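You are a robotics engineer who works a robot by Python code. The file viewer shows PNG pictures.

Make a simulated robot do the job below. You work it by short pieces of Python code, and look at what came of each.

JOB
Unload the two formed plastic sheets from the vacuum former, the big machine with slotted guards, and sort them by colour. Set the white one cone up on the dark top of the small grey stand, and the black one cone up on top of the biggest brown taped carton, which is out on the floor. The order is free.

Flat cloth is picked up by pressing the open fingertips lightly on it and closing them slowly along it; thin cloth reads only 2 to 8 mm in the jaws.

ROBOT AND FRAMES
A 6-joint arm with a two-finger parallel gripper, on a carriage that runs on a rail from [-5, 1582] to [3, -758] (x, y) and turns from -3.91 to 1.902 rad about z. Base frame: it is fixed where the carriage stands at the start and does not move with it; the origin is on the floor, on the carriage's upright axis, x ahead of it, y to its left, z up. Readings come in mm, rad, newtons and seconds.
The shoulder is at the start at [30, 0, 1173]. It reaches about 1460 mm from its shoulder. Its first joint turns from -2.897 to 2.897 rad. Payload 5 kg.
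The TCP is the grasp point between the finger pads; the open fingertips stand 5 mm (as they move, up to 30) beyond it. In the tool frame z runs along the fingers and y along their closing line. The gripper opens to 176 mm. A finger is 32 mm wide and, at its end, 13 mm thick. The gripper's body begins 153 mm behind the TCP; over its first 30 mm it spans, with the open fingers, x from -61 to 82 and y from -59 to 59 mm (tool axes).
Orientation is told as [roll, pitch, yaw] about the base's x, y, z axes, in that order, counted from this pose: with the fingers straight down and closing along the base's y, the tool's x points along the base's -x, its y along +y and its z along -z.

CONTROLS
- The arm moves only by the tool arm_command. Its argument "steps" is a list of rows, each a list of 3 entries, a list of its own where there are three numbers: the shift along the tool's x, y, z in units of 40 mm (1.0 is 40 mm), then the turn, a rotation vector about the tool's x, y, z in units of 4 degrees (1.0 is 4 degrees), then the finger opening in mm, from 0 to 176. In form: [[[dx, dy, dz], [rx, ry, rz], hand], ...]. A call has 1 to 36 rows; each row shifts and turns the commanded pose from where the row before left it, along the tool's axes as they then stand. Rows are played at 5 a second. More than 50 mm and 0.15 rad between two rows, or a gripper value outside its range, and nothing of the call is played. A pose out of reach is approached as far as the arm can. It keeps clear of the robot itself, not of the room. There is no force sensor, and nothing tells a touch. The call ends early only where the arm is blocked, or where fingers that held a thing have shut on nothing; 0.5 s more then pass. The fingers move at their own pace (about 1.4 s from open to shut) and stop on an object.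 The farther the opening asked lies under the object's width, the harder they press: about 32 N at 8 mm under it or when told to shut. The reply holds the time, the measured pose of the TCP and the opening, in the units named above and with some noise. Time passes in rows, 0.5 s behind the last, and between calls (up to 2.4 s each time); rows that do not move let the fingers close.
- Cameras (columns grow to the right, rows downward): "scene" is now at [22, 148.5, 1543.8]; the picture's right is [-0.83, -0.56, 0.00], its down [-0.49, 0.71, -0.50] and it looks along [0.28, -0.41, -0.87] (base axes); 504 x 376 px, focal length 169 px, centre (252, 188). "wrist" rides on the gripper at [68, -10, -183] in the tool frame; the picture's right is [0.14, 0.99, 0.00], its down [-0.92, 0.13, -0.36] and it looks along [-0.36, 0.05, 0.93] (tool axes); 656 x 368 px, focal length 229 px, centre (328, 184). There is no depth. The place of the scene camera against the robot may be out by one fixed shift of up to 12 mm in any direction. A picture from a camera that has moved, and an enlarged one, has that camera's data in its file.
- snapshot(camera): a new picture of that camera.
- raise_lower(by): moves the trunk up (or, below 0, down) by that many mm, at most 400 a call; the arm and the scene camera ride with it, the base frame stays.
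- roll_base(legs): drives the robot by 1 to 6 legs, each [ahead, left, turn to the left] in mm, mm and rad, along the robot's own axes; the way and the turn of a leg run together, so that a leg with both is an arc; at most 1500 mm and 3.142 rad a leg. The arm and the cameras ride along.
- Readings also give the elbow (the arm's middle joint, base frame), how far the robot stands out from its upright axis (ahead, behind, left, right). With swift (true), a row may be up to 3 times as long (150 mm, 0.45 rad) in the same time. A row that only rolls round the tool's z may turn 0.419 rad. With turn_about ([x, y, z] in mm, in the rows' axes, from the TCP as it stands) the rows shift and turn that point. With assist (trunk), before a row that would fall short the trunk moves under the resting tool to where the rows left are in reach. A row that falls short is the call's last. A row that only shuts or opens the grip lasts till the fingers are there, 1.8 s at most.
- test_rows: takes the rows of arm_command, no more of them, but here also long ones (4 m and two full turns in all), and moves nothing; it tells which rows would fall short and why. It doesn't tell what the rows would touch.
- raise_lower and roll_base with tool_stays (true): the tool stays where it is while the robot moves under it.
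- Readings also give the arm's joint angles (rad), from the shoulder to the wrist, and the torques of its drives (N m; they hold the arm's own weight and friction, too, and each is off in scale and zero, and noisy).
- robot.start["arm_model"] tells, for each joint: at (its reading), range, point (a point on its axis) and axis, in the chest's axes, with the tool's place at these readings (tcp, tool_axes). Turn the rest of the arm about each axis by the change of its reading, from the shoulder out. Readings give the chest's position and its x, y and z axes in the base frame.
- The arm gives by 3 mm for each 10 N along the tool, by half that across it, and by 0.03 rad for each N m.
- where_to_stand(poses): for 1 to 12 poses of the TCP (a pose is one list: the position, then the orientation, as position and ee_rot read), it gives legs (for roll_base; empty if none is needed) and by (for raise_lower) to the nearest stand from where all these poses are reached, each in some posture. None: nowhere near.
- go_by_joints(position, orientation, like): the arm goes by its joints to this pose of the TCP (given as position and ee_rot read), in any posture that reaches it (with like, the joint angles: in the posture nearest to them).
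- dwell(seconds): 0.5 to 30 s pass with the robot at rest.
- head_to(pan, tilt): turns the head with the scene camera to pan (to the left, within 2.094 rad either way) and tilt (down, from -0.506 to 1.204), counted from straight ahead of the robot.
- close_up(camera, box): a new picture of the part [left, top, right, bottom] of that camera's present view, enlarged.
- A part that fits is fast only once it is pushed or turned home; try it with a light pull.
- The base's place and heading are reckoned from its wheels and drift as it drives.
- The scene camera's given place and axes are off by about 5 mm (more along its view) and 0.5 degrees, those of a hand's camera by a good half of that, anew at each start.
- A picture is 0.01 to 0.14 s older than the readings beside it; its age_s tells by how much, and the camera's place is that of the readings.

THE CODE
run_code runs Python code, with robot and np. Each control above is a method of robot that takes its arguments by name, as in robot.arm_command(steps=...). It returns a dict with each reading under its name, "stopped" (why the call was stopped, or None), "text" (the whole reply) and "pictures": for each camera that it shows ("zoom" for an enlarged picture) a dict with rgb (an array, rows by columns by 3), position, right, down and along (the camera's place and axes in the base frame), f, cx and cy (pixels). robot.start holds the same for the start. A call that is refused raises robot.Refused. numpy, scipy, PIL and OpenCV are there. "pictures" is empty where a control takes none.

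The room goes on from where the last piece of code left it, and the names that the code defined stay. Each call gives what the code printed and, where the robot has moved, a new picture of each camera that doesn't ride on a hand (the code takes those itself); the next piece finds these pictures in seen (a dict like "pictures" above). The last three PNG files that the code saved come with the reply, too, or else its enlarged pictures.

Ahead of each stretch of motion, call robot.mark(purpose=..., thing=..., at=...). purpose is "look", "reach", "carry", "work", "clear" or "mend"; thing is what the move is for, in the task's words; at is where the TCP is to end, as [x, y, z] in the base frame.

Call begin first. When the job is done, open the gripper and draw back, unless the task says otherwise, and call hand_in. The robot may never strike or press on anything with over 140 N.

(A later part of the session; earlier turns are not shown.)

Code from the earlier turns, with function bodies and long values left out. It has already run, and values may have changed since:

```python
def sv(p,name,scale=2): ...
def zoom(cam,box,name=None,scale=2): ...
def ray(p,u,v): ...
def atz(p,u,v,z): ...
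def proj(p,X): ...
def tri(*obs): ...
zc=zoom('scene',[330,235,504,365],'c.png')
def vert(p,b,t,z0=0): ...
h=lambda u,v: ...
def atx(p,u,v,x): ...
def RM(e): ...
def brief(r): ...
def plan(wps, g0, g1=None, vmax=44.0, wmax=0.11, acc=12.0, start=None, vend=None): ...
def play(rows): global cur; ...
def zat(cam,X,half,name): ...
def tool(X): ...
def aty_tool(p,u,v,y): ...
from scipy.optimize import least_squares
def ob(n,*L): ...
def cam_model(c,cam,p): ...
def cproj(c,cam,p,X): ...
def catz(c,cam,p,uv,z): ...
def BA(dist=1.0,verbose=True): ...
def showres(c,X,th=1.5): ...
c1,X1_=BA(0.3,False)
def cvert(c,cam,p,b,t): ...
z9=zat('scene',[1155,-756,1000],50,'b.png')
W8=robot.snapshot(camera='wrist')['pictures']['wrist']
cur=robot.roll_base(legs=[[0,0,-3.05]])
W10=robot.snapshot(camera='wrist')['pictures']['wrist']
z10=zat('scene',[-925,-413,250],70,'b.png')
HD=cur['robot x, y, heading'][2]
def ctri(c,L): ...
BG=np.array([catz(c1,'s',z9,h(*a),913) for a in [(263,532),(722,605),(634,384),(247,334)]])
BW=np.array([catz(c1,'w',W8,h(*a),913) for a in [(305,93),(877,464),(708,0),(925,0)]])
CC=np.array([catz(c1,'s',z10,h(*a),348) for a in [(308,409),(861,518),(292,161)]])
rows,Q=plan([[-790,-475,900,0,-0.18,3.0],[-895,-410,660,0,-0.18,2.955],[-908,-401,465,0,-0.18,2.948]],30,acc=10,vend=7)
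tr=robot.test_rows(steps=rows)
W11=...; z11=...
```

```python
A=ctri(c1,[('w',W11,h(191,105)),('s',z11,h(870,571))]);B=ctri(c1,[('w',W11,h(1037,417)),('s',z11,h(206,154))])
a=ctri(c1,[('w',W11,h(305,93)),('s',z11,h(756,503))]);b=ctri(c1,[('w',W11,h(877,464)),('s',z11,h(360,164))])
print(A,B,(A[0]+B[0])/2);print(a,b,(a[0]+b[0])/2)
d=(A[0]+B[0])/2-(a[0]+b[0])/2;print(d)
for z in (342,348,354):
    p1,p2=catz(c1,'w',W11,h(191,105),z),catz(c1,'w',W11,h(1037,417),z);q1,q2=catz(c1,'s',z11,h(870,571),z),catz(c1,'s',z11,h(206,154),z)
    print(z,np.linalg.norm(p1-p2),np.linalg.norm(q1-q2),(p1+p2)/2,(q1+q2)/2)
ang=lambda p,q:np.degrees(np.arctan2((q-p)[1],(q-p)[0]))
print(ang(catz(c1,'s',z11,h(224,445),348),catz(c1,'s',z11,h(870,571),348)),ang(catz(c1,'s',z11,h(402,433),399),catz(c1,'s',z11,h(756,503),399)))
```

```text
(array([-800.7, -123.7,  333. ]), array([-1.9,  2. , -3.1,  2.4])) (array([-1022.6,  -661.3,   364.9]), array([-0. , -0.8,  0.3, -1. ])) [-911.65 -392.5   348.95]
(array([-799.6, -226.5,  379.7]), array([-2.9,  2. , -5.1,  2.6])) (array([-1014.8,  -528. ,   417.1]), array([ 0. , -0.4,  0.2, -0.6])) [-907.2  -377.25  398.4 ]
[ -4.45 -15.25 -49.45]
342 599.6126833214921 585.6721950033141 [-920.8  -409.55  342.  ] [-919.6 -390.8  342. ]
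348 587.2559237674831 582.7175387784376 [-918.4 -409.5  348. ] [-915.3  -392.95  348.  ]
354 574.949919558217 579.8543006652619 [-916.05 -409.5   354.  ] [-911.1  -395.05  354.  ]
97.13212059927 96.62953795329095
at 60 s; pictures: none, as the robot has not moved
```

```python
robot.mark(purpose='carry',thing='black formed plastic sheet',at=[-911.5,-416,415])
rows,Q=plan([[-911,-414,435,0,-0.181,2.95],[-911.5,-416,415,0,-0.181,2.951]],30,vmax=18,acc=8,vend=3)
play(rows)
W12=robot.snapshot(camera='wrist')['pictures']['wrist'];sv(W12,'a.png')
z12=zat('scene',[-915,-393,330],60,'b.png');z12['heading']=HD
```

```text
{'t': 61.5, 'stopped': None, 'position': [-911.6, -414.9, 416.5], 'ee_rot': [0.003, -0.181, 2.953], 'finger_gap': 58.2, 'joint angles': [0.288, 1.496, 0.0, 1.319, 0.035, 0.147, -0.058], 'joint torques': [0.08, -78.59, -6.52, -4.75, -1.46, 0.41, 2.0], 'elbow': [-663.7, -468.0, 1176.1], 'chest position': [2.4, -600.4, 1172.2], 'robot x, y, heading': [2.0, -602.6, -3.068]}
at 62 s; pictures: scene, a.png, b.png
```

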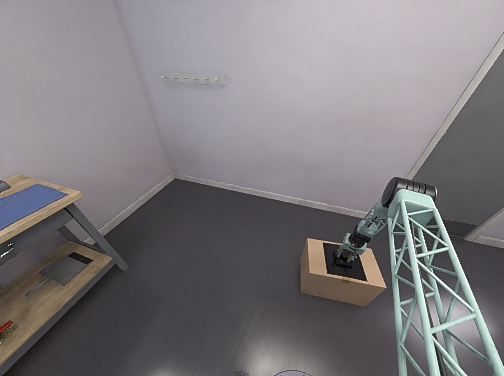

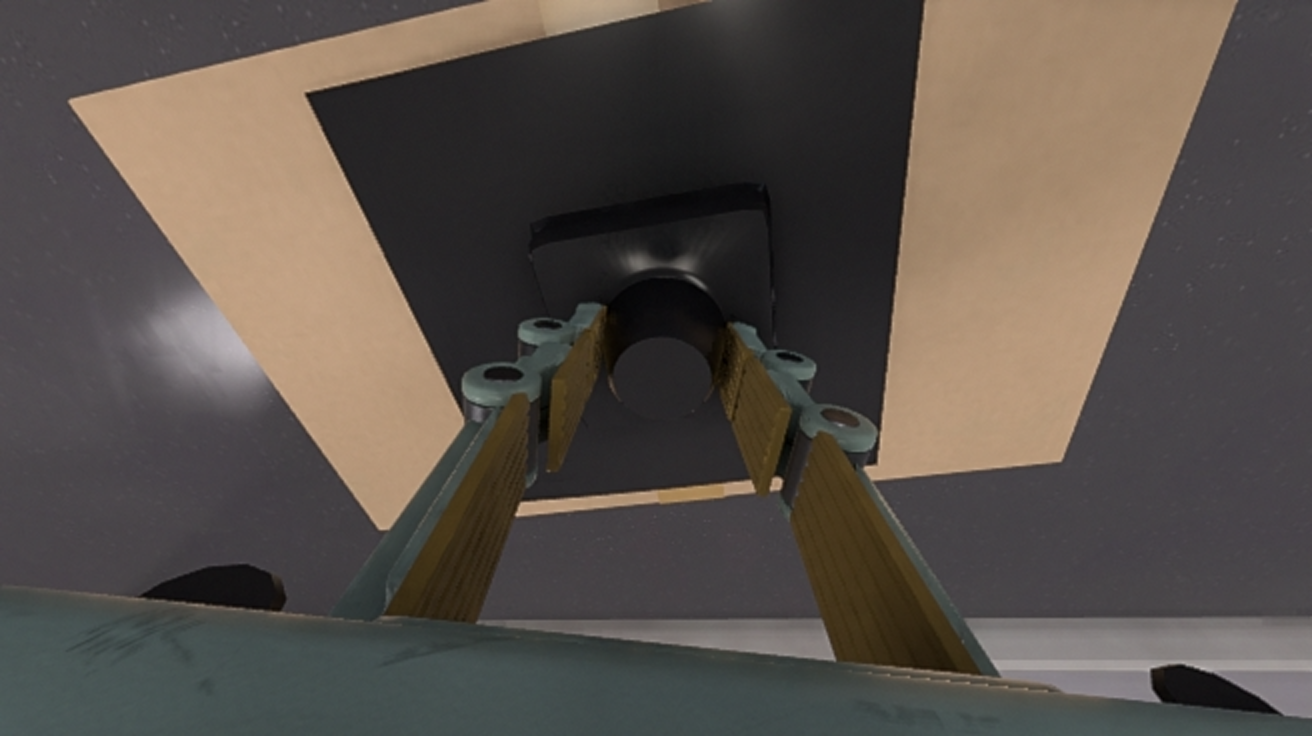

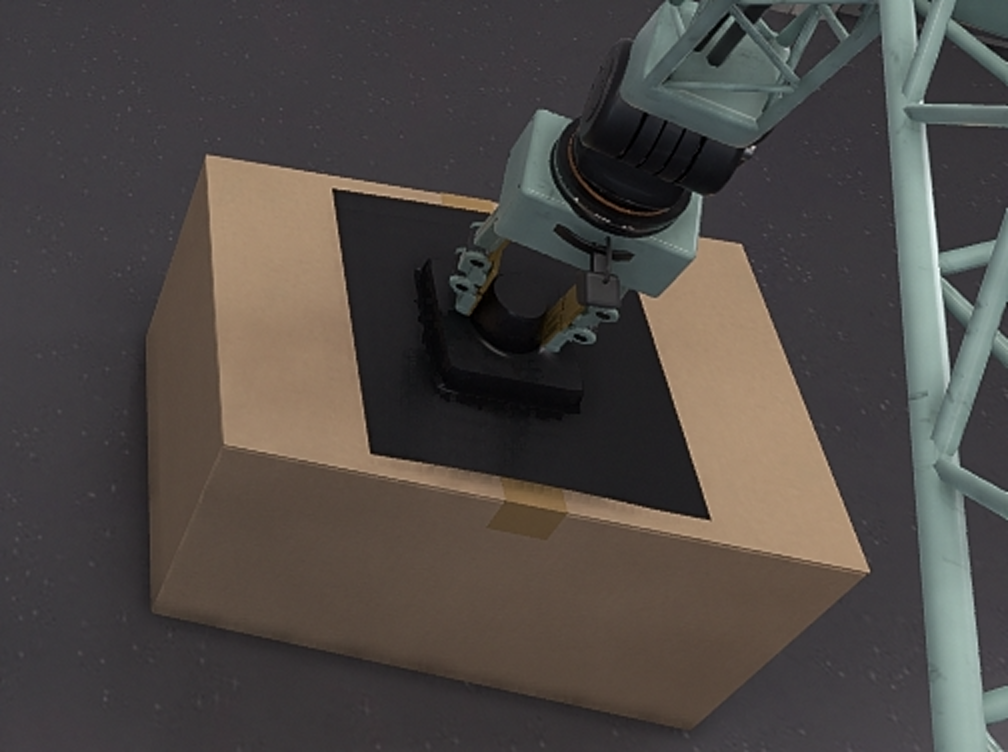

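```python
from scipy.optimize import brentq
def dd(z): return np.linalg.norm(catz(c1,'w',W11,h(191,105),z)-catz(c1,'w',W11,h(1037,417),z))-np.linalg.norm(catz(c1,'w',W12,h(67,101),z)-catz(c1,'w',W12,h(1062,461),z))
zt=brentq(dd,300,400,xtol=0.2);gap=cur['position'][2]-66.5-zt;print(zt,gap)
if gap<5:
    robot.mark(purpose='clear',thing='black formed plastic sheet',at=[-885,-420,660])
    rows,Q=plan([[-885,-420,660,0,-0.17,2.951]],105,176,vmax=42,acc=12)
    play([[[0,0,0],[0,0,0],105]]+rows)
    W13=robot.snapshot(camera='wrist')['pictures']['wrist'];sv(W13,'a.png')
    z13=zat('scene',[-915,-393,330],60,'b.png')
```

```text
348.55019124852305 1.4498087514769509
{'t': 64.8, 'stopped': None, 'position': [-884.7, -421.4, 659.2], 'ee_rot': [-0.002, -0.168, 2.952], 'finger_gap': 175.9, 'joint angles': [0.286, 1.129, 0.0, 1.639, 0.007, 0.202, -0.028], 'joint torques': [-0.07, -78.35, -9.21, -7.14, -0.37, -0.16, 0.48], 'elbow': [-623.2, -476.8, 1409.5], 'chest position': [2.1, -600.4, 1172.1], 'robot x, y, heading': [2.0, -602.6, -3.068]}
at 65 s; pictures: scene, a.png, b.png
```

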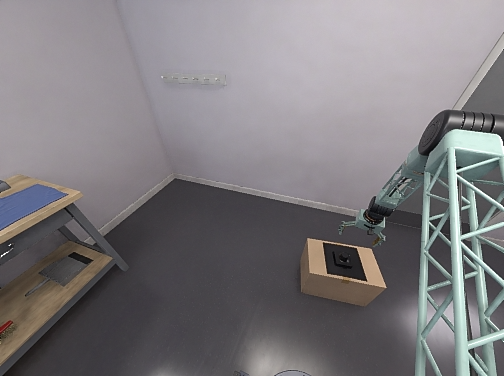

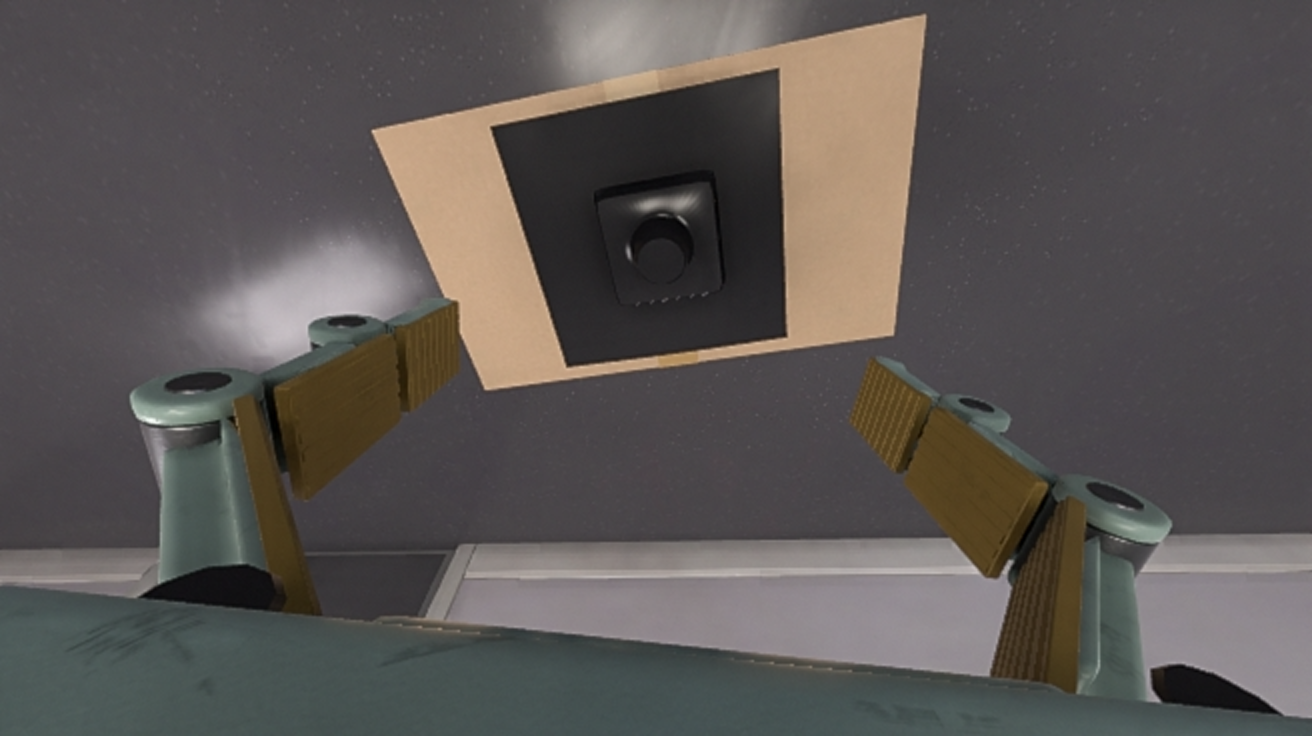

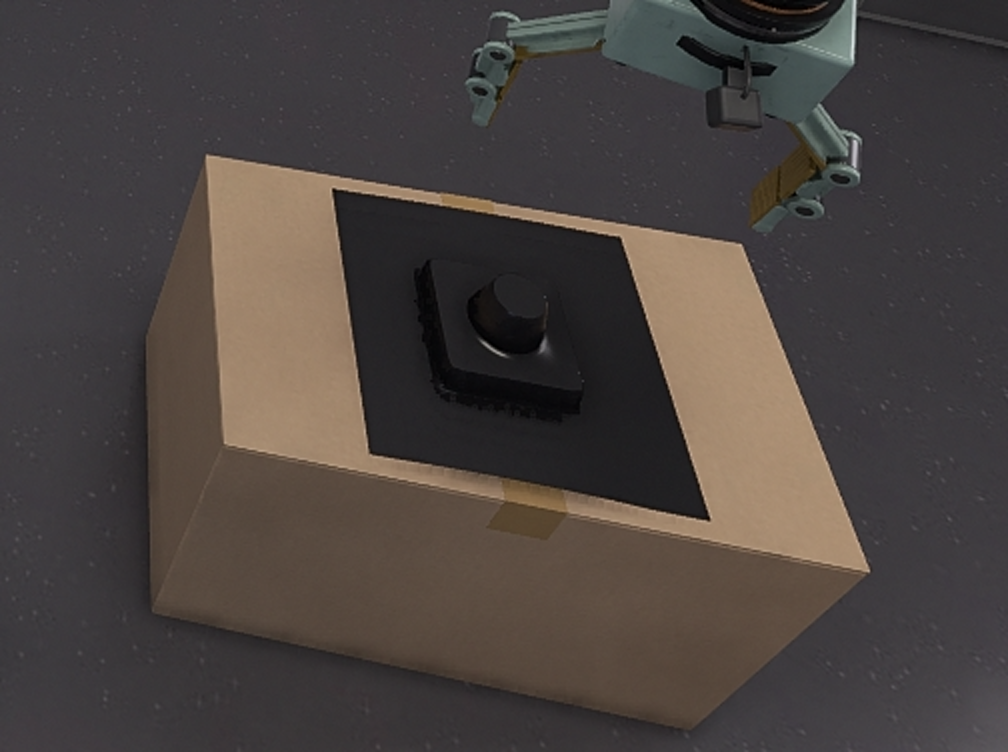

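Request:
hand_in()

```text
Handed in.
```

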